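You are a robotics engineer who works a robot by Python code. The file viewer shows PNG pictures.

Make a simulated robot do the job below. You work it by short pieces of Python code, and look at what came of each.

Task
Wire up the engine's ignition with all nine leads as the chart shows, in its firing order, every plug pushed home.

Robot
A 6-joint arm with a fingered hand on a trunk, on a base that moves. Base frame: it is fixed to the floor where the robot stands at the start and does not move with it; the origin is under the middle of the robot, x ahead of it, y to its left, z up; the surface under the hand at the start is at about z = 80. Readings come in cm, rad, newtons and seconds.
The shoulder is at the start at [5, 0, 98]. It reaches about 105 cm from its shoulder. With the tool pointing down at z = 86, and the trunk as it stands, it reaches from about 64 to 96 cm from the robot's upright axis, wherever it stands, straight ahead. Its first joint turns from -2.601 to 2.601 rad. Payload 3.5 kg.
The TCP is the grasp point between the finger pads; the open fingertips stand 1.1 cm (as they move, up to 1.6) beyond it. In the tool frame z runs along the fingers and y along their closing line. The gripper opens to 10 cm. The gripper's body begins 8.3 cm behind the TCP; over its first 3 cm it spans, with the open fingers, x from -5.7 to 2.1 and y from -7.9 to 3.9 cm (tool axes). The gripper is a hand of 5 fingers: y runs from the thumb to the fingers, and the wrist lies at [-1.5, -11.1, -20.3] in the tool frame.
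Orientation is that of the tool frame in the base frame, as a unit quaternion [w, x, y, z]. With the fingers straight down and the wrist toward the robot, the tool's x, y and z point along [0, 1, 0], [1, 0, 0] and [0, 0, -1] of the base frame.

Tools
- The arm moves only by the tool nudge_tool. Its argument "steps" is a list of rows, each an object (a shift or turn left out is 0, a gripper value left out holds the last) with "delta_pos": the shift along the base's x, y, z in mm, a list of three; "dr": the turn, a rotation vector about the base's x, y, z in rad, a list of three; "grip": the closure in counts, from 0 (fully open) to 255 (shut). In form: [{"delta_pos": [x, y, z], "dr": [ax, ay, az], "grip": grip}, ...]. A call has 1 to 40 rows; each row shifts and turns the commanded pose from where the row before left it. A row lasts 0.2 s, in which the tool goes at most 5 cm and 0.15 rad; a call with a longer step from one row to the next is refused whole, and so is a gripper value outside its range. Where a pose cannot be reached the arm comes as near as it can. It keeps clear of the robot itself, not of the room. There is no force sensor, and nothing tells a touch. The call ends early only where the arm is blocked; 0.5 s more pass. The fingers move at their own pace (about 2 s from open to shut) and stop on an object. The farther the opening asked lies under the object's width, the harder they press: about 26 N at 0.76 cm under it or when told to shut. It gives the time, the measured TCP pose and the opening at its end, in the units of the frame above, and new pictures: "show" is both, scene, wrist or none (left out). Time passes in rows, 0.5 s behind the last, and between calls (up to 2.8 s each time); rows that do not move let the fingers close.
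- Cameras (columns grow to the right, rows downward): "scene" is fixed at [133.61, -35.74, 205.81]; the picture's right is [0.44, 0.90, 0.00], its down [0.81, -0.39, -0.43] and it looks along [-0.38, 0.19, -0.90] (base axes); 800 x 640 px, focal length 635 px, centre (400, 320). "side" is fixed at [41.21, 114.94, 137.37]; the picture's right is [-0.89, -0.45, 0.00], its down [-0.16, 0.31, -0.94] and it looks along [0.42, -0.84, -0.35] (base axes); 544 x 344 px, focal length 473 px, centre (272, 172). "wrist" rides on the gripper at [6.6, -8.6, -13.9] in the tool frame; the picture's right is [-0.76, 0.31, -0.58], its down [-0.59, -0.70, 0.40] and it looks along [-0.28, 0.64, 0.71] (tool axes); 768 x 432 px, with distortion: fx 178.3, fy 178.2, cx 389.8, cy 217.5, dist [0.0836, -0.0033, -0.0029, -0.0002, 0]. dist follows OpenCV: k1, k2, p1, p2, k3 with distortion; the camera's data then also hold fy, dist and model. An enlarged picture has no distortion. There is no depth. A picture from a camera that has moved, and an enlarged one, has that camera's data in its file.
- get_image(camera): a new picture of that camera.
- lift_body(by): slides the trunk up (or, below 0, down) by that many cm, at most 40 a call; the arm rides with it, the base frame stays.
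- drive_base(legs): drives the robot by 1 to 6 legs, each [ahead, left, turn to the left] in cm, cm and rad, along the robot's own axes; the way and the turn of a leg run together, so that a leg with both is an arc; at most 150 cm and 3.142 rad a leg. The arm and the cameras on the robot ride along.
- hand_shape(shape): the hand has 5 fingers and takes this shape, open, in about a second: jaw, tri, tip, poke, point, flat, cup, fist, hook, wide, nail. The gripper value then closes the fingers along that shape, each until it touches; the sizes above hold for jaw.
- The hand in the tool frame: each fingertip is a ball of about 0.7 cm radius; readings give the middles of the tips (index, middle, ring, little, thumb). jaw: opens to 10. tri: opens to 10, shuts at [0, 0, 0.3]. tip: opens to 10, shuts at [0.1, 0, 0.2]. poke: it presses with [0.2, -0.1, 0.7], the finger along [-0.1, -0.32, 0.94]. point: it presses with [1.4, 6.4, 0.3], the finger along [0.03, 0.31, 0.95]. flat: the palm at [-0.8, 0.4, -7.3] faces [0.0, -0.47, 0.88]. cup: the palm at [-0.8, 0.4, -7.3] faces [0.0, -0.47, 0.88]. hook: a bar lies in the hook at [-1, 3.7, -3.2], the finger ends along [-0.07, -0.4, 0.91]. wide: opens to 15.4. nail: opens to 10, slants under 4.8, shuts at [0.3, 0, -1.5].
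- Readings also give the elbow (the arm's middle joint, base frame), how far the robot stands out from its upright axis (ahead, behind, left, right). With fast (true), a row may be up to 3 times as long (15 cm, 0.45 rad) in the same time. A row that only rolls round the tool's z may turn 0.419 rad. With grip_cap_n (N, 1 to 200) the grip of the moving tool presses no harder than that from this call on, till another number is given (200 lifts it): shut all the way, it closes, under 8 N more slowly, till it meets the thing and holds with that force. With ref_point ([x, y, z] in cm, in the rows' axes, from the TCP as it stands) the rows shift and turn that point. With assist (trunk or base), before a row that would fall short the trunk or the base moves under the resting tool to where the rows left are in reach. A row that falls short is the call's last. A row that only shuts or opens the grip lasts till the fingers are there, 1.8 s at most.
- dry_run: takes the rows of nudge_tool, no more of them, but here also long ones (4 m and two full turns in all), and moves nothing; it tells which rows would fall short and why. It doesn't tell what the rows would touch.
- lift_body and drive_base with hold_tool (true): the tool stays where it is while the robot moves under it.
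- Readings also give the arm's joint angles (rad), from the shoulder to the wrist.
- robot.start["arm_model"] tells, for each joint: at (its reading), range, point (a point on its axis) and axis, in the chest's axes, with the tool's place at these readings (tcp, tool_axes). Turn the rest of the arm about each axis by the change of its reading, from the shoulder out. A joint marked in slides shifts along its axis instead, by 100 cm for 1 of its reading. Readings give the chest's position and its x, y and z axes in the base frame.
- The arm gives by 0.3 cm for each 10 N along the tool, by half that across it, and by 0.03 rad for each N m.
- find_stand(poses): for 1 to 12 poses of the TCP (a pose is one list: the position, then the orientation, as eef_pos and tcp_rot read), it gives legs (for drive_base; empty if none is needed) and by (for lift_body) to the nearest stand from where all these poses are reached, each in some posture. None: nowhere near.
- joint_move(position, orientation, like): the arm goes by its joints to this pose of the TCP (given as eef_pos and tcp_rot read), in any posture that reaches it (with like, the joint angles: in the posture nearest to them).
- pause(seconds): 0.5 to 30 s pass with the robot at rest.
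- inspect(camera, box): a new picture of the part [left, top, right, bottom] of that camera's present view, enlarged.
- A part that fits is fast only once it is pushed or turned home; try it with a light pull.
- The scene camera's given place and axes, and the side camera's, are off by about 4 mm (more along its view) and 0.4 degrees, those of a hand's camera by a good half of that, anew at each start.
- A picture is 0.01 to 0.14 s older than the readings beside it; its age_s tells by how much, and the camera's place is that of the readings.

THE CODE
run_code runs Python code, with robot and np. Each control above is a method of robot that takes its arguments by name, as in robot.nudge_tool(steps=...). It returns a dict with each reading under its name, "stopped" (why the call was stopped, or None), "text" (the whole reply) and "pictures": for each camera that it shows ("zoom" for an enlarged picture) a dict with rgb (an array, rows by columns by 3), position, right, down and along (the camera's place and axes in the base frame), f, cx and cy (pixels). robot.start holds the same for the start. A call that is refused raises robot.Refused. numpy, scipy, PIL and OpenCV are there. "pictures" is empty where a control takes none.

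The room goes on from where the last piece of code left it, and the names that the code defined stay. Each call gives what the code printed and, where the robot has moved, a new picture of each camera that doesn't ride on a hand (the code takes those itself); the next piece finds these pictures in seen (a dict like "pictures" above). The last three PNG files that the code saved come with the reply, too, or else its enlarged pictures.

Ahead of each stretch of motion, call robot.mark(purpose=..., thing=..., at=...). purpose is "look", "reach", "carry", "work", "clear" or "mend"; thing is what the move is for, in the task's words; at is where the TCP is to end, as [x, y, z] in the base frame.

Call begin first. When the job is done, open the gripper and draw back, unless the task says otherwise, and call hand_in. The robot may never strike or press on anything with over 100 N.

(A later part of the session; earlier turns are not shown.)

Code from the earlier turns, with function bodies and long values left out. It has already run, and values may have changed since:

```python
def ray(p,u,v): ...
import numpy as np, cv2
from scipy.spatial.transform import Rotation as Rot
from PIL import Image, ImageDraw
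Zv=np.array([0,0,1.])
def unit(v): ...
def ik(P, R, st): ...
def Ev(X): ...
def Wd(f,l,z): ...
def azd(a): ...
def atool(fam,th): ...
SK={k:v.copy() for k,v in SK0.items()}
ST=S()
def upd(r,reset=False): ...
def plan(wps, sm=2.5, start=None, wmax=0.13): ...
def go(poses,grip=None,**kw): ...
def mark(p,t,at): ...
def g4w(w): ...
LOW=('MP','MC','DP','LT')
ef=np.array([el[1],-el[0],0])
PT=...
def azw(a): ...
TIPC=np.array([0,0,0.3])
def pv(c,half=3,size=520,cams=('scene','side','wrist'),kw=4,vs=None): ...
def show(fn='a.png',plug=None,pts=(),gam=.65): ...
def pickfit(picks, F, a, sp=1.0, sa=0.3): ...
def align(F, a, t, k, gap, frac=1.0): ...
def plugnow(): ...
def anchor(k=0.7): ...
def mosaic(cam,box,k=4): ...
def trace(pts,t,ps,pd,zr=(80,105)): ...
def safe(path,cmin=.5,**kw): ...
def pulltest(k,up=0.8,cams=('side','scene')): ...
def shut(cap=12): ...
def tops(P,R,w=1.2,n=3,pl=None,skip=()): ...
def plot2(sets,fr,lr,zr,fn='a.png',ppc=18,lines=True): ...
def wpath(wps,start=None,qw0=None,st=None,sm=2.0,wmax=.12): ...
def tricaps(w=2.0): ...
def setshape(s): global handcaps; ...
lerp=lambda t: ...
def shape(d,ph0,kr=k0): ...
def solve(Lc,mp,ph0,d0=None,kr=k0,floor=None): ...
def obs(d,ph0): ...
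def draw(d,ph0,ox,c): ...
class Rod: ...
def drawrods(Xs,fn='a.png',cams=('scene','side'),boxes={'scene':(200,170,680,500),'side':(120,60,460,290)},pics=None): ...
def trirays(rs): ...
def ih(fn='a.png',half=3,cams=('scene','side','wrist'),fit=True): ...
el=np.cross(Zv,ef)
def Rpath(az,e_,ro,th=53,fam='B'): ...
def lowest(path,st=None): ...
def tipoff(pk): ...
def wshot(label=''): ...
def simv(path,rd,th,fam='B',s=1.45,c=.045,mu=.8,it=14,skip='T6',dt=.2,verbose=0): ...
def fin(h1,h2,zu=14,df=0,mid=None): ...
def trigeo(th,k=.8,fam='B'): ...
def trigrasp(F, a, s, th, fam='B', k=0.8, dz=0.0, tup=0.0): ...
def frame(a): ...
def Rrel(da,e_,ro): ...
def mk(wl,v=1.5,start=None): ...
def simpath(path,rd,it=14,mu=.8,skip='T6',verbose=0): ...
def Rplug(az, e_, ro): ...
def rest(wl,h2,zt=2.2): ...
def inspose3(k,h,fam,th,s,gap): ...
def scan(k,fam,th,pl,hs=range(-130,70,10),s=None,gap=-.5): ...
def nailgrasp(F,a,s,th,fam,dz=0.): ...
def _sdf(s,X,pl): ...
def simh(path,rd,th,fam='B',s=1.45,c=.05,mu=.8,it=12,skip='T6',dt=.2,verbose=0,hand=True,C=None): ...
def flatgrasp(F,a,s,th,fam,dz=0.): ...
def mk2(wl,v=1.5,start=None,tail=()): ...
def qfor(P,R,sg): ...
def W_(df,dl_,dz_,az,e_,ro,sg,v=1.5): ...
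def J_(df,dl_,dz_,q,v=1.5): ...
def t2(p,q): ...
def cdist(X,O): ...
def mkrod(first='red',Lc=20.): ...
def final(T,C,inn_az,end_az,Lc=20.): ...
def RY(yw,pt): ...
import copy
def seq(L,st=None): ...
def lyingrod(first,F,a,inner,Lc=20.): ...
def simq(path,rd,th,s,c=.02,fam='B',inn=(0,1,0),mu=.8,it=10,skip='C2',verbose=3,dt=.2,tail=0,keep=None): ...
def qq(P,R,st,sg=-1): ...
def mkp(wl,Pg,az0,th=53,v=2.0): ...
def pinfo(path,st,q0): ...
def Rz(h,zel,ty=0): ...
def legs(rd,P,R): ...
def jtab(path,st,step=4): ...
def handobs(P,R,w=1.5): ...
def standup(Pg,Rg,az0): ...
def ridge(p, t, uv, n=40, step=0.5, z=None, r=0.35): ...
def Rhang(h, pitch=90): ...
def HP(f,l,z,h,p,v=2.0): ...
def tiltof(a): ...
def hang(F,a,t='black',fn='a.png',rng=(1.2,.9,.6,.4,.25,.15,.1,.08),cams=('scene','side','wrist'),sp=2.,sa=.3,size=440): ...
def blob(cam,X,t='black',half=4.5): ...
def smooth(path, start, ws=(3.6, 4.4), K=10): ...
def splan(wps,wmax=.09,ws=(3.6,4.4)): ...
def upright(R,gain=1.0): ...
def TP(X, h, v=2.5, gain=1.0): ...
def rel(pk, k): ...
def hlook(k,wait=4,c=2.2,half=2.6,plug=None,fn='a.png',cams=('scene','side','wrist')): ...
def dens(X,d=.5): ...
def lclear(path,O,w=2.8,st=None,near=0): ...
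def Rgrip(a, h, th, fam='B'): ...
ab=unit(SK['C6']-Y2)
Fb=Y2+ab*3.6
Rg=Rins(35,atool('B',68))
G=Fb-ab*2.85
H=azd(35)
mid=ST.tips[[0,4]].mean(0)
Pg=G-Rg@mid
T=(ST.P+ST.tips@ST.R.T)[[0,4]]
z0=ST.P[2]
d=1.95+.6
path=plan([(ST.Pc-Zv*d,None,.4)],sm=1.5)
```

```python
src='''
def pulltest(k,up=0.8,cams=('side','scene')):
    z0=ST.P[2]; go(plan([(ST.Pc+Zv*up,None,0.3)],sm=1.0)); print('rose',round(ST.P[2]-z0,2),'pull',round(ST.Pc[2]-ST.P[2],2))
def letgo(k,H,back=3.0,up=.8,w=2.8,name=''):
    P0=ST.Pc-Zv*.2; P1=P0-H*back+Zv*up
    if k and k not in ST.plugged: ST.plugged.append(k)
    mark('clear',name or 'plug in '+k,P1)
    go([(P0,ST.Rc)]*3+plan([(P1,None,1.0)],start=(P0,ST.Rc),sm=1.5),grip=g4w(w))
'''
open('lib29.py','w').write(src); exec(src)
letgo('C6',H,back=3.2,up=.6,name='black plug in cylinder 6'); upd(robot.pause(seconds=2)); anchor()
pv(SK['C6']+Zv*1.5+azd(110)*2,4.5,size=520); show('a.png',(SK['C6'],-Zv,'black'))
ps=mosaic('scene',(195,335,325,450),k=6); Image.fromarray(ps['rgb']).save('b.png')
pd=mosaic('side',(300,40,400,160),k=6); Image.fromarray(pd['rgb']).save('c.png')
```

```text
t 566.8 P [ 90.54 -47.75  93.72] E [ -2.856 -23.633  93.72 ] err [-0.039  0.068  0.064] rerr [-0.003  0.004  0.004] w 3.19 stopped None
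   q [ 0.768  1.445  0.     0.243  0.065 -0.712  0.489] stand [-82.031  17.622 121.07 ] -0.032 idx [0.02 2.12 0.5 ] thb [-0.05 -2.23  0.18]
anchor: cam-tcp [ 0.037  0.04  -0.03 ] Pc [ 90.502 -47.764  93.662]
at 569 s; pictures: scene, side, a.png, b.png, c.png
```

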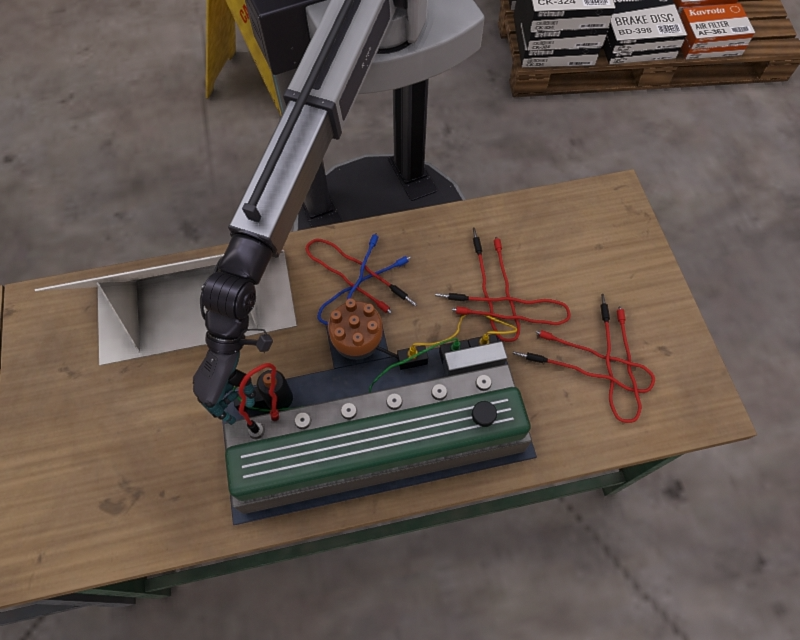

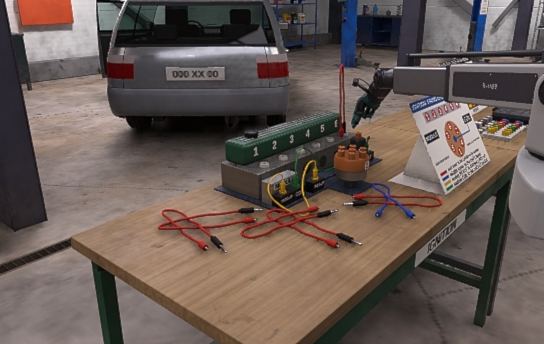

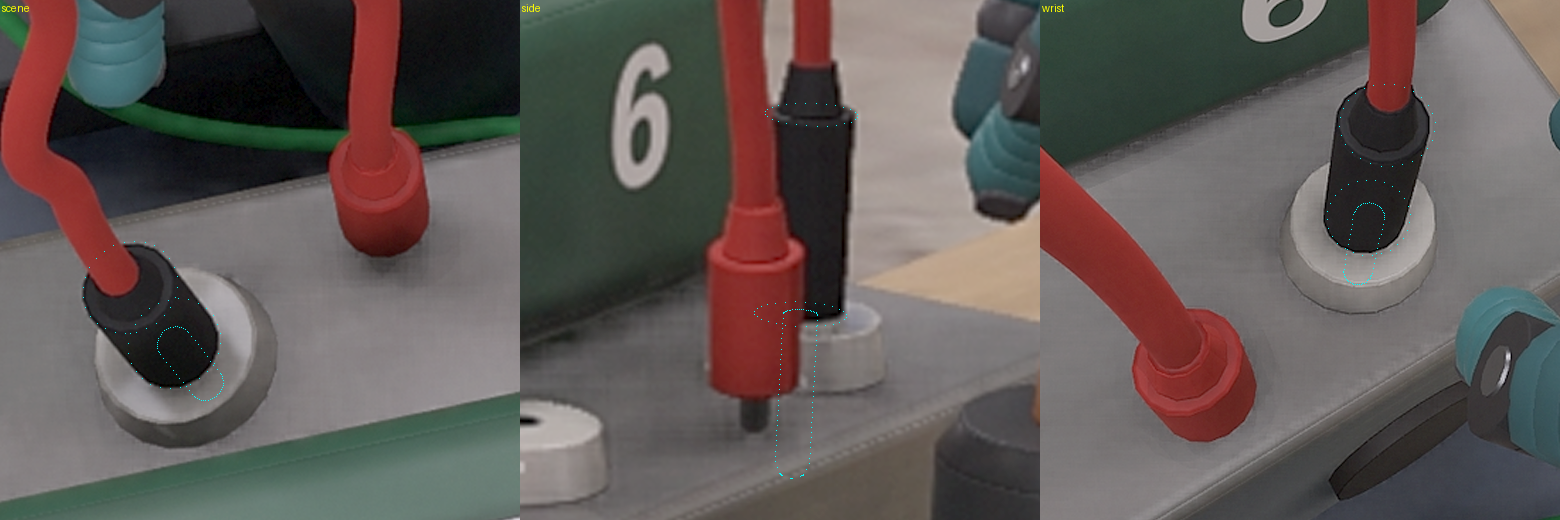

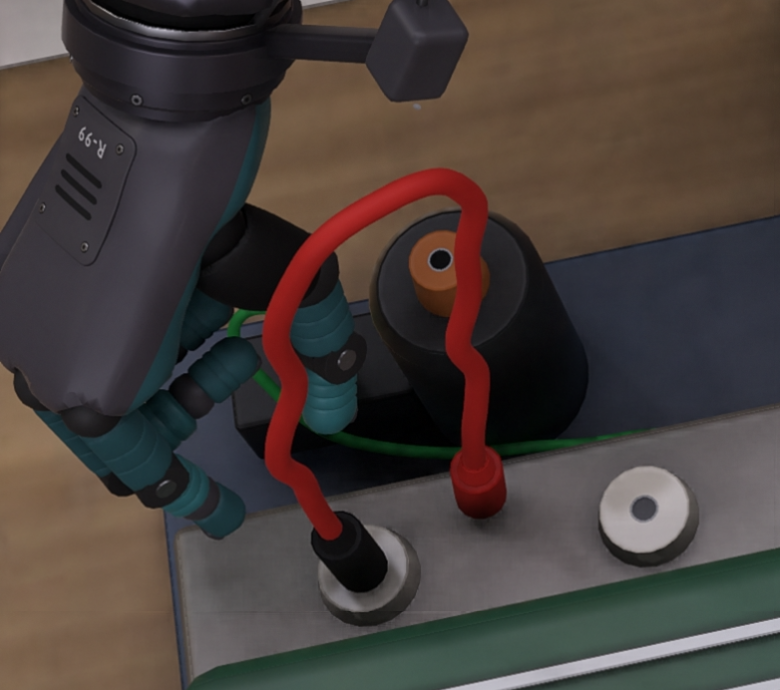

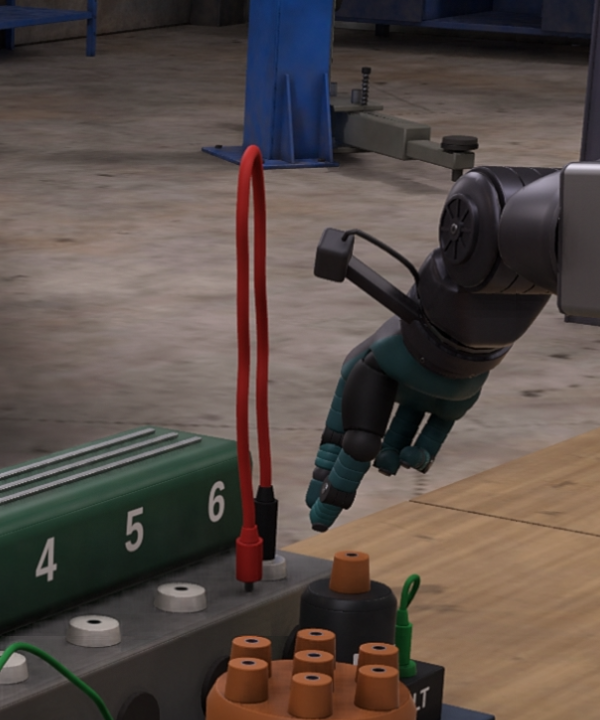

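```python
src='''
def simb(path,rd,th,s,end,inn,c=.02,mu=.5,it=14,skip='T6',verbose=3,dt=.2,tail=0,keep=None,pl=None,extra=None):
    # held plug first, the other plug clamped by end=(F,a,inner)
    rd=copy.deepcopy(rd); L=list(path)+[path[-1]]*tail; pl=[k for k in (ST.plugged if pl is None else pl) if k in LOW]
    for i,(P,R) in enumerate(L):
        Hn=handobs(P,R); rd.hand=Hn if extra is None else (np.vstack([Hn[0],extra]),np.r_[Hn[1],np.full(len(extra),.4)])
        at=atool('B',th); G=P+R@TIPC; rd.settle(G+R@(s*at),R@at,R@inn,pl,skip,it=it,mu=mu,end=end)
        q=Rot.from_matrix(rd.Q[2]).as_rotvec(); M2=rd.Rs[2]@(rd.k[2]*np.array([rd.tors,1,1])*q); M=rd.M+(rd.M-M2)*np.linalg.norm(rd.X[1]-G)/rd.L[1]
        Mt=R.T@M; th+=np.clip(c*Mt[1]*dt,-4,4); a=R@at
        if verbose and (i%verbose==0 or i==len(L)-1):
            z=R[:,2]; print('%2d'%i,Ev(P)[0].round(1),'h %4.0f zel %3.0f'%(azw(z)+13.7,-np.degrees(np.arcsin(z[2]))),'M',Mt.round(),'th %5.1f'%th,'tilt',tiltof(a),'top',Ev(rd.X[rd.X[:,2].argmax()])[0].round(0),'z-9:',((rd.X[4]-P)@R).round(1))
            if keep is not None: keep.append(rd.X.copy())
    return th,rd
def tworod(F,a,inner,end,first='red',Lc=19.,skip='C6'):
    rd=mkrod(first,Lc); rd.hand=None; rd.settle(F,a,inner,(),skip,it=1,mu=0); rd.settle(F,a,inner,(),skip,it=80,mu=0,end=end); return rd
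'''
open('lib30.py','w').write(src); exec(src)
Yr,e=trirays([ray(ps,477,468),ray(pd,249,540)]); print(Ev(Yr),e); Yt,e=trirays([ray(ps,480,497),ray(pd,249,578)]); print(Ev(Yt),e)
Fr,ar=hang(Yt,unit(Yt-Yr),'red',fn='b.png',rng=(.4,.25,.15,.1,.08),sp=.5,sa=.3)
end=(SK['C6'],-Zv,azd(112)); rd0=tworod(Fr,ar,azd(-68),end); print(rd0.info(),rd0.L.sum())
o=trace([(300,495),(280,460),(290,390),(280,320),(320,245),(380,200),(440,180),(475,210),(468,280),(462,350),(475,390),(474,440)],'red',ps,pd,zr=(92,120))
print(Ev(rd0.X)[::2].round(1).tolist())
```

```text
[[ -1.629 -17.773  92.216]] [0.01, 0.01]
[[ -1.517 -18.154  89.76 ]] [0.0, 0.0]
red F [ -1.54 -18.04  89.95] tip [ -1.48 -18.16  89.  ] tilt [ 3.7 -7.1] [('scene', 34, 0.03), ('side', 23, 0.06), ('wrist', 57, 0.016)]
('free plug F', [-0.0, -22.0, 90.0], 'az', -65, 'el', -90, 'top', [-2.4, -16.7, 115.3], 'M', [-10.0, 0.0, 0.0]) 56.87885682970026
(300, 495) [[0.5, -21.9, 99.4], [1.6, -21.3, 102.6]]
(280, 460) [[0.5, -21.7, 102.7], [1.7, -21.0, 106.1]]
(290, 390) [[0.1, -20.3, 107.1], [1.2, -19.8, 110.0]]
(280, 320) [[-0.0, -19.5, 111.9], [0.6, -19.2, 113.6]]
(320, 245) [[-0.6, -17.7, 114.8]]
(380, 200) [[-1.6, -16.1, 114.8]]
(440, 180) [[-3.0, -15.0, 111.9], [-2.1, -14.7, 114.0]]
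(475, 210) [[-3.4, -14.6, 108.3], [-2.3, -14.3, 111.1]]
(468, 280) [[-3.2, -15.7, 103.8], [-2.0, -15.3, 107.0]]
(462, 350) [[-2.8, -16.7, 99.4], [-1.6, -16.3, 102.7]]
(475, 390) [[-2.8, -17.0, 95.8], [-1.5, -16.5, 99.5]]
(474, 440) [[-2.5, -17.7, 92.3], [-2.2, -17.6, 93.1], [-1.8, -17.5, 94.4], [-1.5, -17.4, 95.1]]
[[-1.5, -18.0, 89.9], [-1.9, -17.3, 95.5], [-2.2, -16.8, 99.9], [-2.5, -16.1, 104.2], [-2.9, -15.4, 108.6], [-3.2, -14.5, 113.0], [-2.8, -15.6, 115.0], [-1.9, -17.8, 115.0], [-1.3, -19.1, 112.0], [-0.9, -20.1, 107.7], [-0.5, -21.0, 103.3], [-0.2, -21.7, 98.9], [-0.0, -22.0, 94.5], [-0.0, -22.0, 87.0]]
at 569 s; pictures: b.png
```

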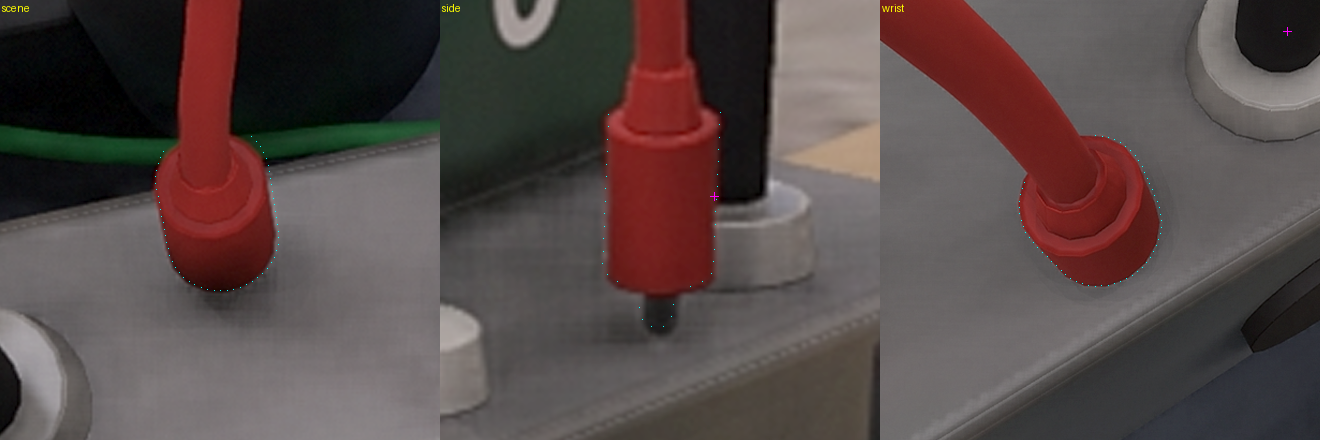

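```python
Fr=Wd(-1.53,-18.1,89.85); ar=unit(-Zv+np.radians(3.2)*ef-np.radians(8)*el); s=1.45
O=dens(rd0.X[2:-1])
for h in(5,15,25):
    for th in(62,70):
        R=Rgrip(ar,h,th); P=Fr-ar*s-R@TIPC; print(h,th,ik(P,R,ST.st)[0][3:].round(2),tops(P,R,2.6,4),lclear([(P,R)],O,w=2.6,near=3))
h0,th0=18,70; Rg=Rgrip(ar,h0,th0); Pg=Fr-ar*s-Rg@TIPC; inn=Rg.T@azd(-68); print(inn)
def carry(hf,thf,k='T6',gap=2.0,tl=0):
    R=Rz(hf,thf-tl); P=SK[k]+Zv*(gap+s)-R@TIPC
    return plan([(Pg+Zv*4-ef*.8+el*.5,None,1.2),(P*.5+Pg*.5+Zv*5.5,Rz((hf+h0)/2+5,thf-tl-3),1.6),(P+Zv*1.5,R,1.5),(P,R,1)],start=(Pg,Rg),sm=2,wmax=.08)
for hf in (31,45,60):
    path=carry(hf,72); print('hf',hf); pinfo(path,ST.st,ST.q); simb(path,rd0,th0,s,end,inn,verbose=8,tail=40,skip='C6')
```

```text
5 62 [ 0.21 -0.79 -0.68  1.72] [('sCT', 0.29, 'lit'), ('pC6', 0.88, 'idx'), ('sC5', 1.31, 'thb'), ('sC6', 1.35, 'idx')] (1.4, 'idx', 0, [-0.0, -22.0, 91.8])
5 70 [ 0.23 -0.77 -0.82  1.62] [('pC6', 0.87, 'idx'), ('sCT', 1.13, 'lit'), ('sC5', 1.31, 'thb'), ('sC6', 1.33, 'idx')] (0.6, 'plm', 0, [-2.2, -16.7, 100.4])
15 62 [ 0.2  -0.62 -0.56  1.43] [('sCT', 0.63, 'lit'), ('pC6', 0.78, 'idx'), ('sC6', 1.3, 'idx'), ('sC5', 1.54, 'thb')] (1.3, 'idx', 0, [-0.0, -22.0, 91.8])
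15 70 [ 0.22 -0.65 -0.7   1.38] [('pC6', 0.77, 'idx'), ('sC6', 1.29, 'idx'), ('sCT', 1.45, 'lit'), ('sC5', 1.54, 'thb')] (0.6, 'plm', 0, [-2.2, -16.7, 100.4])
25 62 [ 0.2  -0.35 -0.48  1.05] [('pC6', 0.67, 'idx'), ('sCT', 0.87, 'lit'), ('sC6', 1.3, 'idx'), ('block', 1.59, 'thb')] (1.1, 'idx', 0, [-0.0, -21.9, 95.3])
25 70 [ 0.21 -0.47 -0.61  1.09] [('pC6', 0.67, 'idx'), ('sC6', 1.3, 'idx'), ('sCT', 1.49, 'rng'), ('block', 1.59, 'thb')] (0.6, 'plm', 0, [-2.2, -16.7, 100.4])
[0.014 0.986 0.163]
hf 31
rows 21 clear (1.22, 'pC6', 'idx', 0) qmargin (np.float64(0.272), 18, array([ 0.46,  1.48,  0.  ,  0.05, -0.34, -0.83,  1.03])) jump 0.81 qend [ 0.45  1.46  0.    0.05 -0.35 -0.82  1.04]
(1.22, np.float64(0.272), np.float64(0.8105371607334445)) low (np.float64(14.2), 'lit') self 6.4
 0 [ -1.8 -17.9  91.9] h   -3 zel  68 M [16. -1.  6.] th  70.0 tilt [ 3.2 -7.9] top [ -2. -17. 115.] z-9: [ 2.9  0.  -7.7]
 8 [ -5.9 -11.7  98.1] h   19 zel  69 M [538. -41. 222.] th  68.7 tilt [ 0.7 -2.7] top [ -0. -21. 117.] z-9: [ 3.1  2.1 -7.3]
16 [-12.1  -1.9  98.1] h   31 zel  71 M [909.   4. 379.] th  68.5 tilt [-2.5 -1.5] top [ -4. -14. 116.] z-9: [ 2.8  3.1 -6.9]
24 [-13.3  -0.   96.2] h   31 zel  72 M [940.  13. 383.] th  68.9 tilt [-2.7 -1.6] top [ -6. -12. 114.] z-9: [ 2.7  3.1 -6.9]
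32 [-13.3  -0.   96.2] h   31 zel  72 M [943.  12. 376.] th  69.3 tilt [-2.4 -1.4] top [ -6. -12. 114.] z-9: [ 2.7  3.1 -6.9]
40 [-13.3  -0.   96.2] h   31 zel  72 M [945.  11. 370.] th  69.6 tilt [-2.1 -1.2] top [ -6. -12. 114.] z-9: [ 2.6  3.1 -7. ]
48 [-13.3  -0.   96.2] h   31 zel  72 M [947.  10. 364.] th  70.0 tilt [-1.8 -1.1] top [ -6. -12. 114.] z-9: [ 2.6  3.1 -7. ]
56 [-13.3  -0.   96.2] h   31 zel  72 M [949.   9. 359.] th  70.3 tilt [-1.5 -0.9] top [ -6. -12. 114.] z-9: [ 2.6  3.1 -7. ]
60 [-13.3  -0.   96.2] h   31 zel  72 M [950.   9. 356.] th  70.4 tilt [-1.4 -0.8] top [ -6. -12. 114.] z-9: [ 2.5  3.1 -7. ]
hf 45
rows 21 clear (1.22, 'pC6', 'idx', 0) qmargin (np.float64(0.27), 19, array([ 0.52,  1.46,  0.  ,  0.05, -0.08, -0.76,  0.62])) jump 0.81 qend [ 0.52  1.46  0.    0.05 -0.08 -0.75  0.62]
(1.22, np.float64(0.27), np.float64(0.8105371607334445)) low (np.float64(14.2), 'lit') self 6.0
 0 [ -1.8 -17.9  91.9] h   -3 zel  68 M [16. -1.  6.] th  70.0 tilt [ 3.2 -7.9] top [ -2. -17. 115.] z-9: [ 2.9  0.  -7.7]
 8 [ -5.9 -11.7  98.1] h   23 zel  69 M [536.   9. 232.] th  69.1 tilt [ 1.1 -2.6] top [ -0. -21. 117.] z-9: [ 2.9  2.1 -7.3]
16 [-12.1  -1.9  98.1] h   43 zel  71 M [1000.   51.  418.] th  70.2 tilt [-1. -1.] top [ -4. -14. 116.] z-9: [ 2.3  3.2 -7. ]
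24 [-13.2  -0.1  96.2] h   45 zel  72 M [988.   0. 402.] th  70.6 tilt [-1. -1.] top [ -5. -12. 114.] z-9: [ 2.3  3.1 -7. ]
32 [-13.2  -0.1  96.2] h   45 zel  72 M [995.   1. 404.] th  70.7 tilt [-0.9 -0.9] top [ -5. -12. 114.] z-9: [ 2.3  3.1 -7. ]
40 [-13.2  -0.1  96.2] h   45 zel  72 M [998.   1. 404.] th  70.7 tilt [-0.9 -0.9] top [ -5. -12. 114.] z-9: [ 2.3  3.2 -7. ]
48 [-13.2  -0.1  96.2] h   45 zel  72 M [999.   0. 404.] th  70.7 tilt [-0.9 -0.9] top [ -5. -12. 114.] z-9: [ 2.3  3.2 -7. ]
56 [-13.2  -0.1  96.2] h   45 zel  72 M [999.   0. 404.] th  70.7 tilt [-0.9 -0.9] top [ -5. -12. 114.] z-9: [ 2.3  3.2 -7. ]
60 [-13.2  -0.1  96.2] h   45 zel  72 M [999.   0. 404.] th  70.7 tilt [-0.9 -0.9] top [ -5. -12. 114.] z-9: [ 2.3  3.2 -7. ]
hf 60
rows 21 clear (1.22, 'pC6', 'idx', 0) qmargin (np.float64(0.321), 18, array([ 0.58,  1.48,  0.  ,  0.06,  0.22, -0.79,  0.16])) jump 0.81 qend [ 0.58  1.46  0.    0.06  0.22 -0.78  0.15]
(1.22, np.float64(0.321), np.float64(0.8105371607334445)) low (np.float64(14.2), 'lit') self 5.2
 0 [ -1.8 -17.9  91.9] h   -3 zel  68 M [16. -1.  6.] th  70.0 tilt [ 3.2 -7.9] top [ -2. -17. 115.] z-9: [ 2.9  0.  -7.7]
 8 [ -5.9 -11.7  98.1] h   28 zel  69 M [531.  53. 241.] th  69.6 tilt [ 1.5 -2.3] top [ -1. -21. 117.] z-9: [ 2.7  2.1 -7.4]
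16 [-12.   -1.9  98.1] h   57 zel  71 M [1057.   56.  481.] th  69.9 tilt [-0.9 -1.5] top [ -3. -13. 115.] z-9: [ 2.1  3.3 -7. ]
24 [-13.2  -0.1  96.2] h   60 zel  72 M [1043.    5.  470.] th  70.2 tilt [-0.9 -1.6] top [ -4. -11. 114.] z-9: [ 2.1  3.2 -7. ]
32 [-13.2  -0.1  96.2] h   60 zel  72 M [1052.    1.  470.] th  70.3 tilt [-0.8 -1.5] top [ -4. -11. 114.] z-9: [ 2.1  3.3 -7. ]
40 [-13.2  -0.1  96.2] h   60 zel  72 M [1052.    0.  470.] th  70.3 tilt [-0.8 -1.4] top [ -4. -11. 114.] z-9: [ 2.1  3.3 -7. ]
48 [-13.2  -0.1  96.2] h   60 zel  72 M [1052.    0.  470.] th  70.3 tilt [-0.8 -1.4] top [ -4. -11. 114.] z-9: [ 2.1  3.3 -7. ]
56 [-13.2  -0.1  96.2] h   60 zel  72 M [1052.    0.  470.] th  70.3 tilt [-0.8 -1.4] top [ -4. -11. 114.] z-9: [ 2.1  3.3 -7. ]
60 [-13.2  -0.1  96.2] h   60 zel  72 M [1052.    0.  470.] th  70.3 tilt [-0.8 -1.4] top [ -4. -11. 114.] z-9: [ 2.1  3.3 -7. ]
at 569 s; pictures: none, as the robot has not moved
```

```python
h0,th0=18,68; Rg=Rgrip(ar,h0,th0); G=Fr-ar*s; Pg=G-Rg@TIPC; H=azd(h0); Pb=Pg-H*2.0+Zv*1.0
path=plan([(Wd(-4.4,-20.5,93.6),None,1.2),(Pb,Rg,1.0)],sm=2,wmax=.08); print(lclear(path,O,w=3.2))
if safe(path,.4,w=3.2,table=True):
    mark('reach','red plug of the cylinder 6 lead',Pg); go(path,grip=g4w(2.9)); anchor()
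    T=(ST.Pc+ST.tips@ST.Rc.T)[[0,4]]; pv(G-H*1,3.2,size=520); show('a.png',(Fr,ar,'red'),pts=list(T))
```

```text
(1.7, 'idx', 3, [-0.0, -22.0, 93.3])
rows 10 clear (1.0, 'chart', 'boom', 5) qmargin (np.float64(0.459), 0, array([ 0.77,  1.44,  0.  ,  0.24,  0.07, -0.71,  0.49])) jump 0.17 qend [ 0.62  1.39  0.    0.19 -0.56 -0.64  1.27]
   self 5.8
t 571.2 P [ 91.01 -42.59  92.52] E [ -3.607 -18.506  92.52 ] err [ 0.029  0.001 -0.038] rerr [ 0.002 -0.005 -0.004] w 3.09 stopped None
   q [ 0.623  1.389  0.     0.194 -0.569 -0.639  1.279] stand [-82.035  17.642 121.07 ] -0.032 idx [0.02 2.12 0.5 ] thb [-0.01 -2.18  0.29]
anchor: cam-tcp [ 0.033 -0.072  0.162] Pc [ 91.013 -42.616  92.588]
at 571 s; pictures: scene, side, a.png
```

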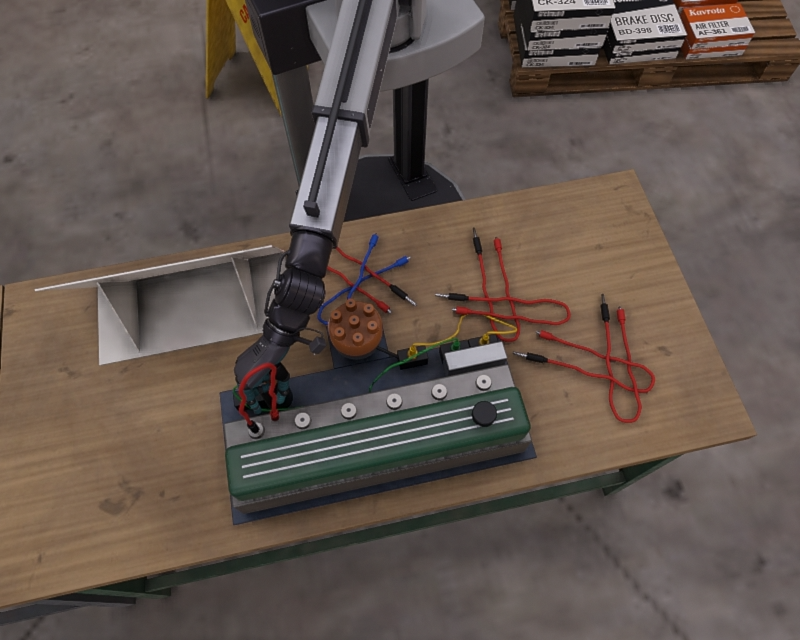

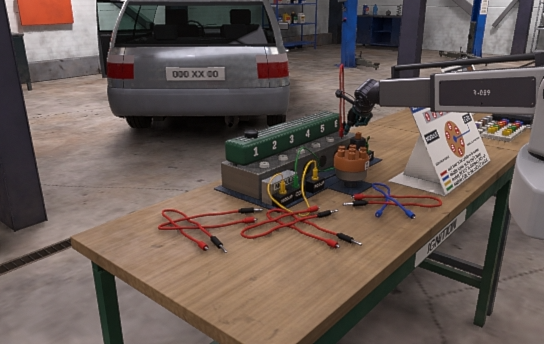

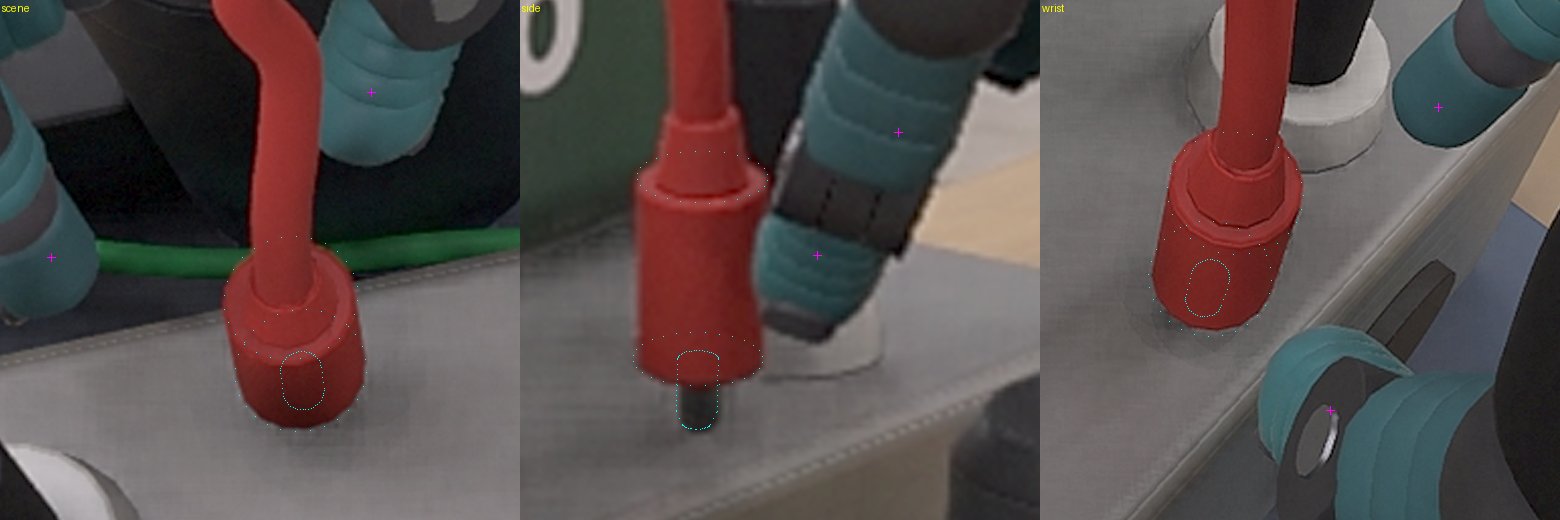

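```python
TC_=np.array([0,.05,.25]); Pg=G-Rg@TC_-ef*.04
go(plan([(Pg,Rg,.7)],sm=1.5)); anchor()
T=(ST.Pc+ST.tips@ST.Rc.T)[[0,4]]; pv(G,3.2,size=520); show('a.png',(Fr,ar,'red'),pts=list(T)); print(ST.Rc.T@(T.mean(0)-G))
```

```text
t 572.5 P [ 92.97 -42.48  91.32] E [ -1.727 -17.94   91.32 ] err [ 0.018 -0.098 -0.185] rerr [-0.    -0.003 -0.005] w 3.09 stopped None
   q [ 0.604  1.377  0.     0.211 -0.595 -0.641  1.316] stand [-82.026  17.644 121.07 ] -0.032 idx [0.02 2.12 0.5 ] thb [-0.01 -2.18  0.29]
anchor: cam-tcp [ 0.058 -0.051  0.182] Pc [ 92.985 -42.468  91.439]
[-0.035 -0.014  0.211]
at 573 s; pictures: scene, side, a.png
```

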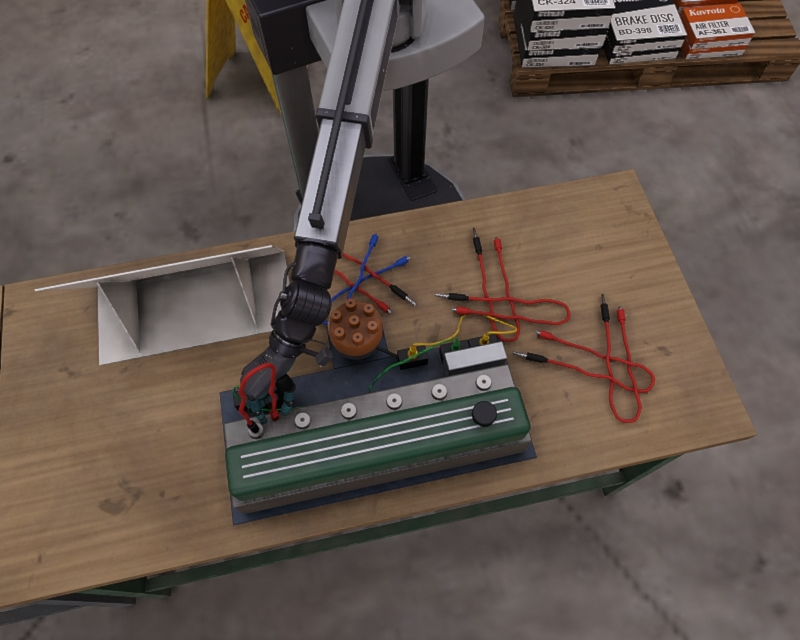

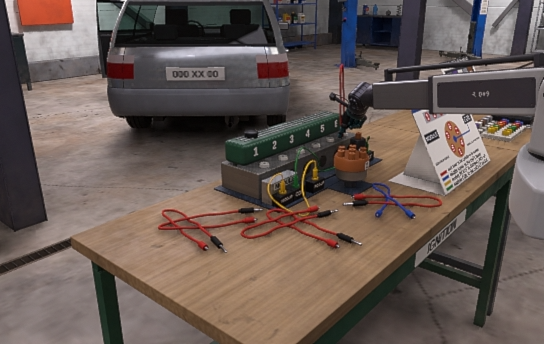

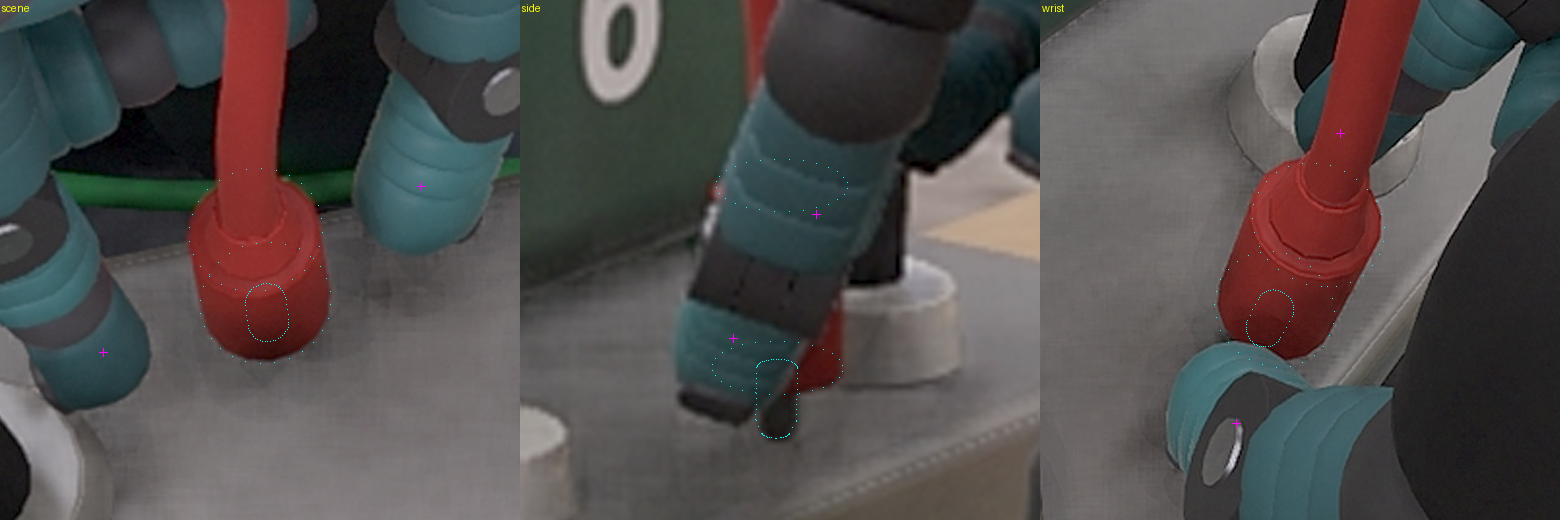

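```python
shut(200); ST.t='red'; ST.at=Rg.T@ar; ST.Ft=np.array([0,.2,.2])+1.45*ST.at; ST.inn=inn; ST.shots=[]
try: wshot('closed')
except Exception as e: print(e)
Pg=ST.Pc.copy(); path=carry(42,70,gap=2.3)
if safe(path,.5,w=1.6,table=True,skip=('pC6','sC6')):
    mark('carry','red plug to tower 6',path[-1][0]); go(path); wshot('hover'); upd(robot.pause(seconds=3)); wshot('+3s'); anchor()
    F,a=plugnow(); pv(SK['T6']+Zv*2.5,3.4,size=520); show('b.png',(F,a,'red'),pts=[SK['T6']])
```

```text
t 574.6 P [ 92.97 -42.47  91.33] E [ -1.729 -17.931  91.33 ] err [-0.015 -0.002 -0.109] rerr [-0.    -0.002 -0.002] w 1.42 stopped None
   q [ 0.604  1.377  0.     0.211 -0.595 -0.639  1.316] stand [-82.026  17.644 121.07 ] -0.032 idx [0.13 1.34 0.28] thb [ 0.03 -1.04  0.15]
rows 21 clear (1.47, 'sCT', 'rng', 0) qmargin (np.float64(0.249), 18, array([ 0.52,  1.48,  0.  ,  0.05, -0.1 , -0.76,  0.69])) jump 0.08 qend [ 0.51  1.46  0.    0.05 -0.1  -0.74  0.69]
   self 6.09
t 579.3 P [ 85.75 -22.33  96.66] E [-13.462  -0.04   96.66 ] err [-0.201  0.071  0.125] rerr [-0.001 -0.002  0.002] w 1.44 stopped None
   q [ 0.513  1.459  0.     0.049 -0.098 -0.742  0.693] stand [-82.098  17.688 121.05 ] -0.032 idx [0.13 1.34 0.28] thb [ 0.09 -1.    0.21]
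anchor: cam-tcp [ 0.084 -0.02   0.05 ] Pc [ 85.861 -22.337  96.64 ]
at 583 s; pictures: scene, side, a.png, b.png
```

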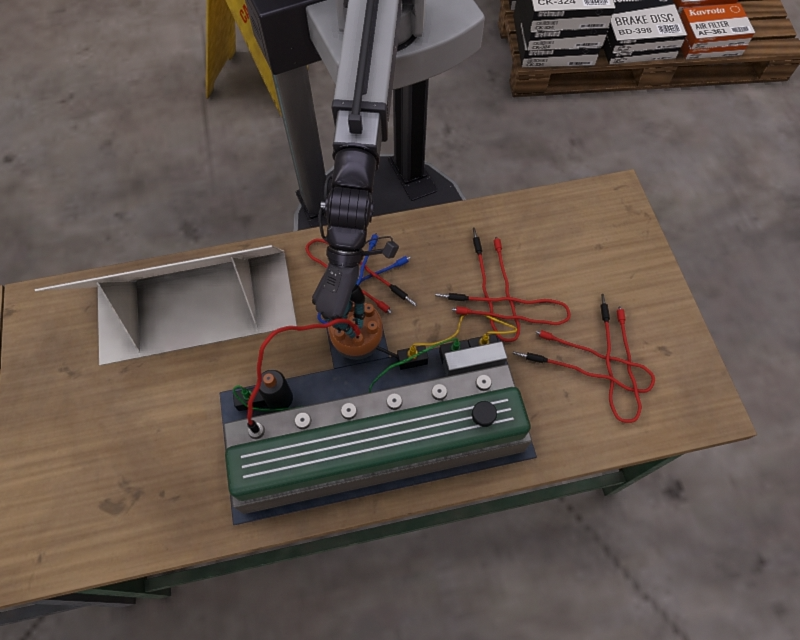

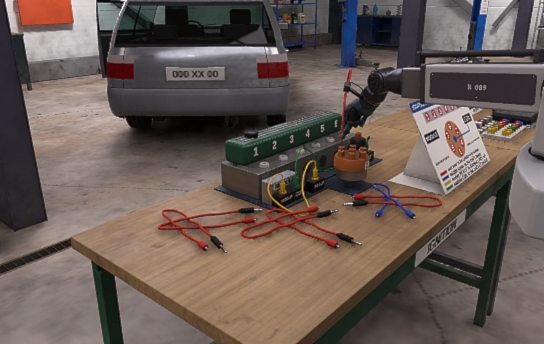

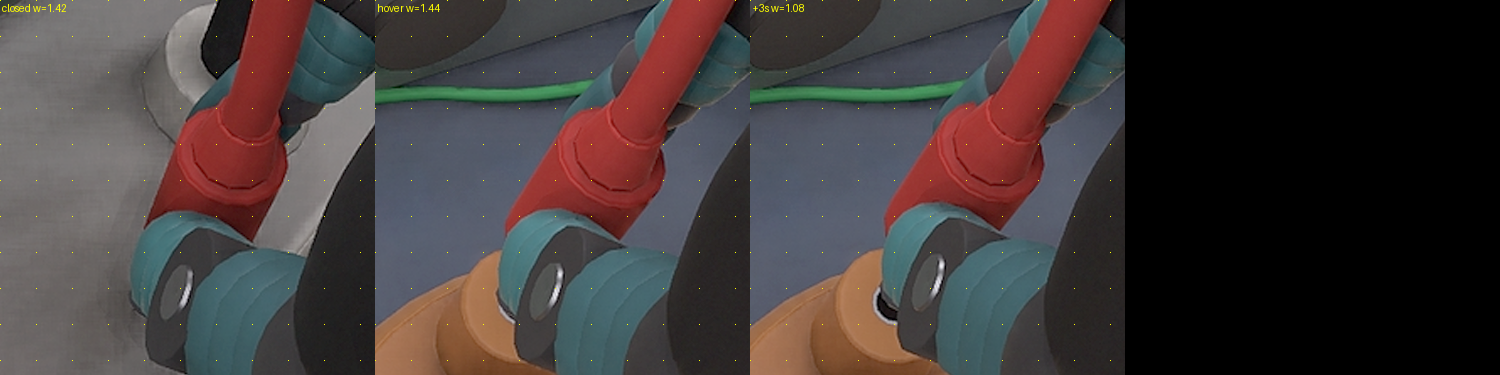

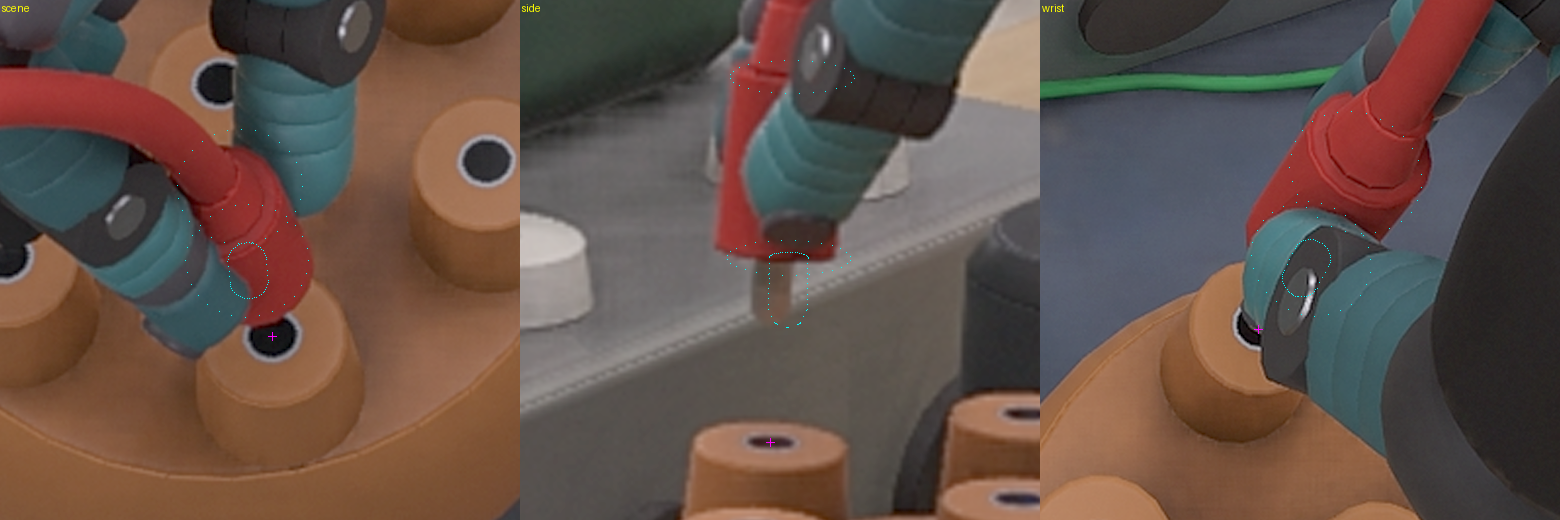

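```python
F,a=pickfit([(.7,772,305),(0,776,252),(-2.45,228,203),(0,254,268),(-2.45,1369,156),(-3.35,1395,106),(-3.35,208,190)],*plugnow()); print(Ev(F),tiltof(a))
F2,a2=hang(F,a,'red',fn=None,rng=(.2,.15,.1,.08),sp=.3,sa=.15)
pv(SK['T6']+Zv*2.5,3.0,size=520,vs=ST.vs); show('a.png',(F2,a2,'red'),pts=[SK['T6']])
```

```text
resid [0.04, 0.04, 0.08, 0.02, 0.1, 0.02, 0.11]
[[-13.071  -0.071  95.023]] [-3.4  7. ]
red F [-13.01  -0.1   95.08] tip [-13.04   0.01  94.13] tilt [-1.7  7. ] [('scene', 21, 0.013), ('side', 17, 0.026), ('wrist', 34, 0.018)]
at 583 s; pictures: a.png
```

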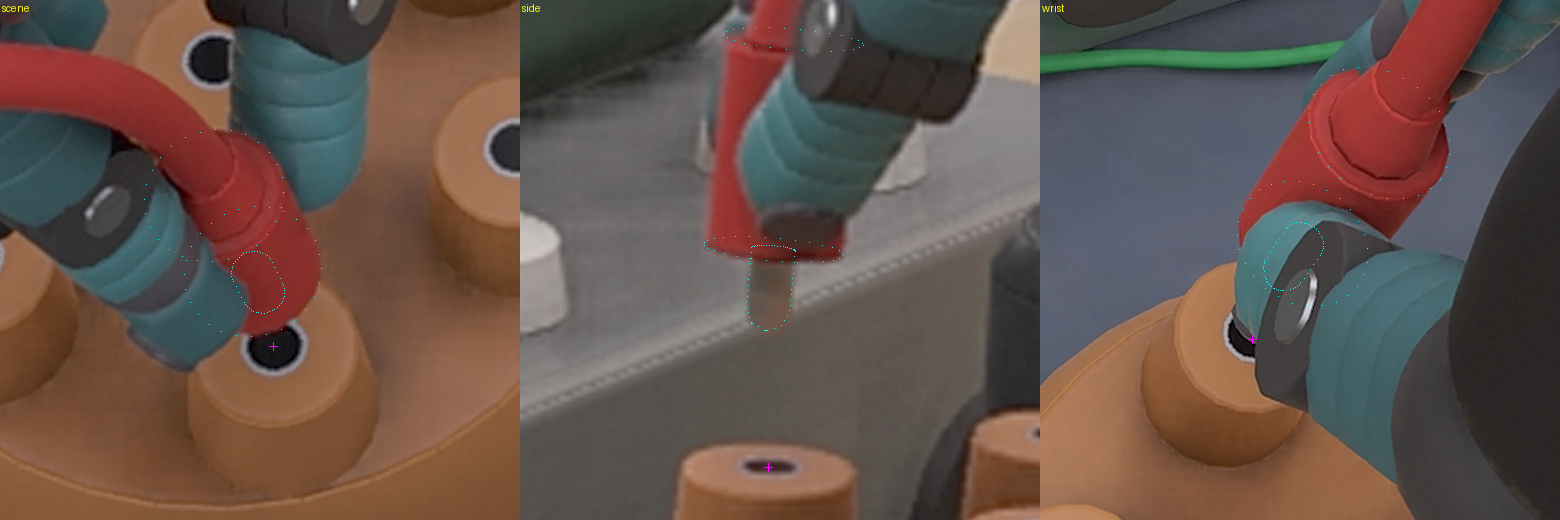

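```python
Fm=(F+2*F2)/3; am=unit(a+2*a2)
P2,R2=align(Fm,am,'red','T6',.35,frac=1.1)
path=plan([(P2,R2,.5)],sm=1.5,wmax=.04)
if safe(path,.3,w=1.6,table=True,skip=('sT6',)):
    go(path); upd(robot.pause(seconds=2)); anchor()
    F,a=hang(*plugnow(),'red',fn=None,rng=(.3,.2,.15,.1,.08),sp=.3,sa=.15)
    pv(SK['T6']+Zv*1.6,2.6,size=520,vs=ST.vs); show('a.png',(F,a,'red'),pts=[SK['T6']]); print(Ev(SK['T6']))
```

```text
rows 5 clear (1.75, 'sT3', 'thb', 4) qmargin (np.float64(0.178), 4, array([ 0.47,  1.41,  0.  ,  0.04, -0.31, -0.62,  0.83])) jump 0.06 qend [ 0.47  1.41  0.    0.04 -0.31 -0.62  0.83]
   self 6.1
t 585.4 P [ 85.69 -22.17  95.29] E [-13.558   0.102  95.29 ] err [-0.038 -0.193 -0.056] rerr [-0.     0.001 -0.001] w 1.07 stopped None
   q [ 0.471  1.408  0.     0.037 -0.311 -0.623  0.824] stand [-82.098  17.688 121.05 ] -0.032 idx [0.13 1.34 0.28] thb [-0.01 -0.65  0.16]
anchor: cam-tcp [ 0.098 -0.083  0.012] Pc [ 85.736 -22.134  95.311]
red F [-13.07  -0.24  93.8 ] tip [-13.08  -0.26  92.85] tilt [-0.5 -1. ] [('scene', 18, 0.004), ('side', 13, 0.028), ('wrist', 33, 0.018)]
[[-13.174   0.007  92.503]]
at 587 s; pictures: scene, side, a.png
```

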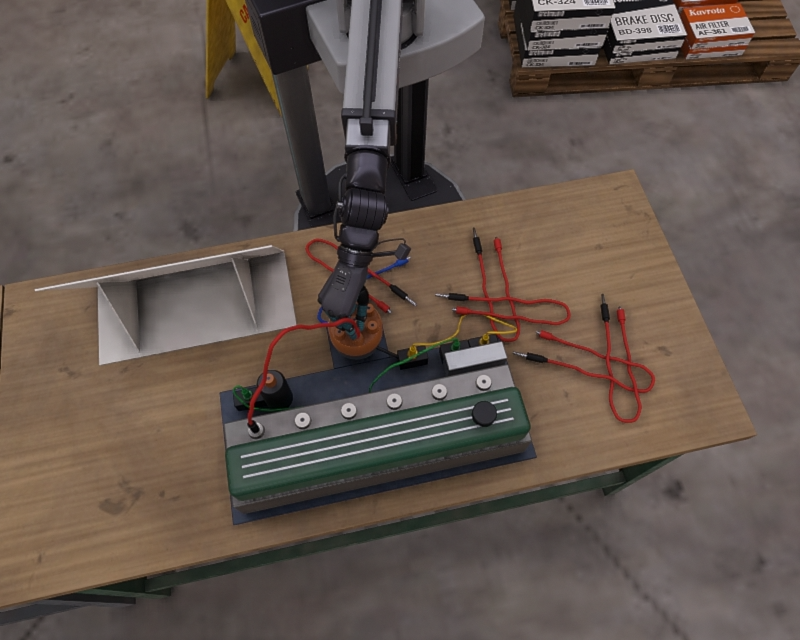

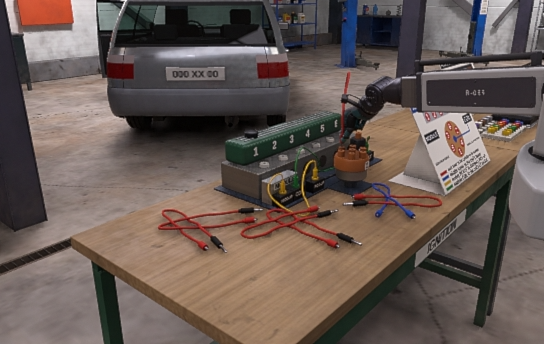

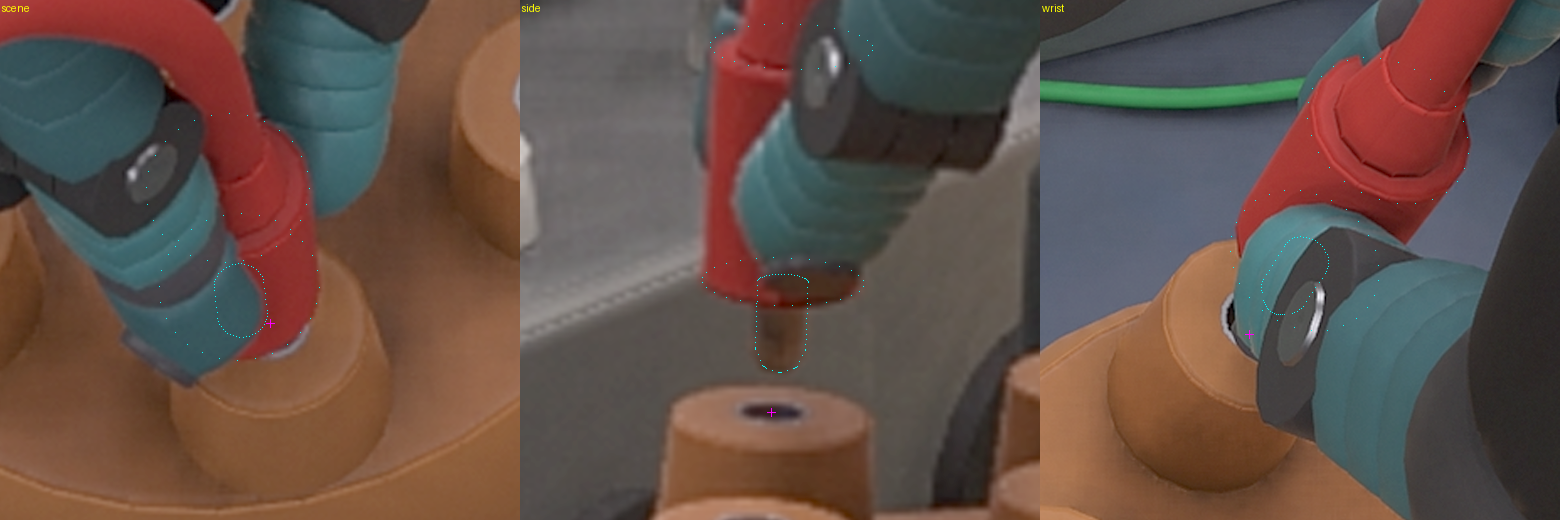

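```python
src='''
def pushin(k,F,a,t,over=.6,name=''):
    tip=F+a*PT[t]['Lp']; d=SK[k]-tip; gap=-d[2]; d[2]=0; P0=ST.Pc+d; z0=ST.P[2]; need=gap+PT[t]['Lp']
    P1=P0-Zv*(need+over); mark('work','push '+name+' home',P1)
    go(plan([(P0,None,.2),(P0-Zv*(gap+.3),None,.3),(P1,None,.4)],sm=1.0)); print('travel',round(z0-ST.P[2],2),'needed',round(need,2))
    pv(SK[k]+Zv*1.2,2.6,size=520,kw=3); show('a.png',(SK[k],-Zv,t))
'''
open('lib31.py','w').write(src); exec(src)
pushin('T6',F,a,'red',name='the red plug in tower 6')
```

```text
t 589.2 P [ 85.72 -21.65  94.05] E [-13.651   0.614  94.05 ] err [0.017 0.2   0.634] rerr [-0.003 -0.003  0.003] w 1.07 stopped None
   q [ 0.464  1.379  0.     0.038 -0.332 -0.595  0.852] stand [-82.188  17.595 121.01 ] -0.032 idx [0.13 1.34 0.28] thb [-0.01 -0.65  0.16]
travel 1.24 needed 1.29
at 589 s; pictures: scene, side, a.png
```

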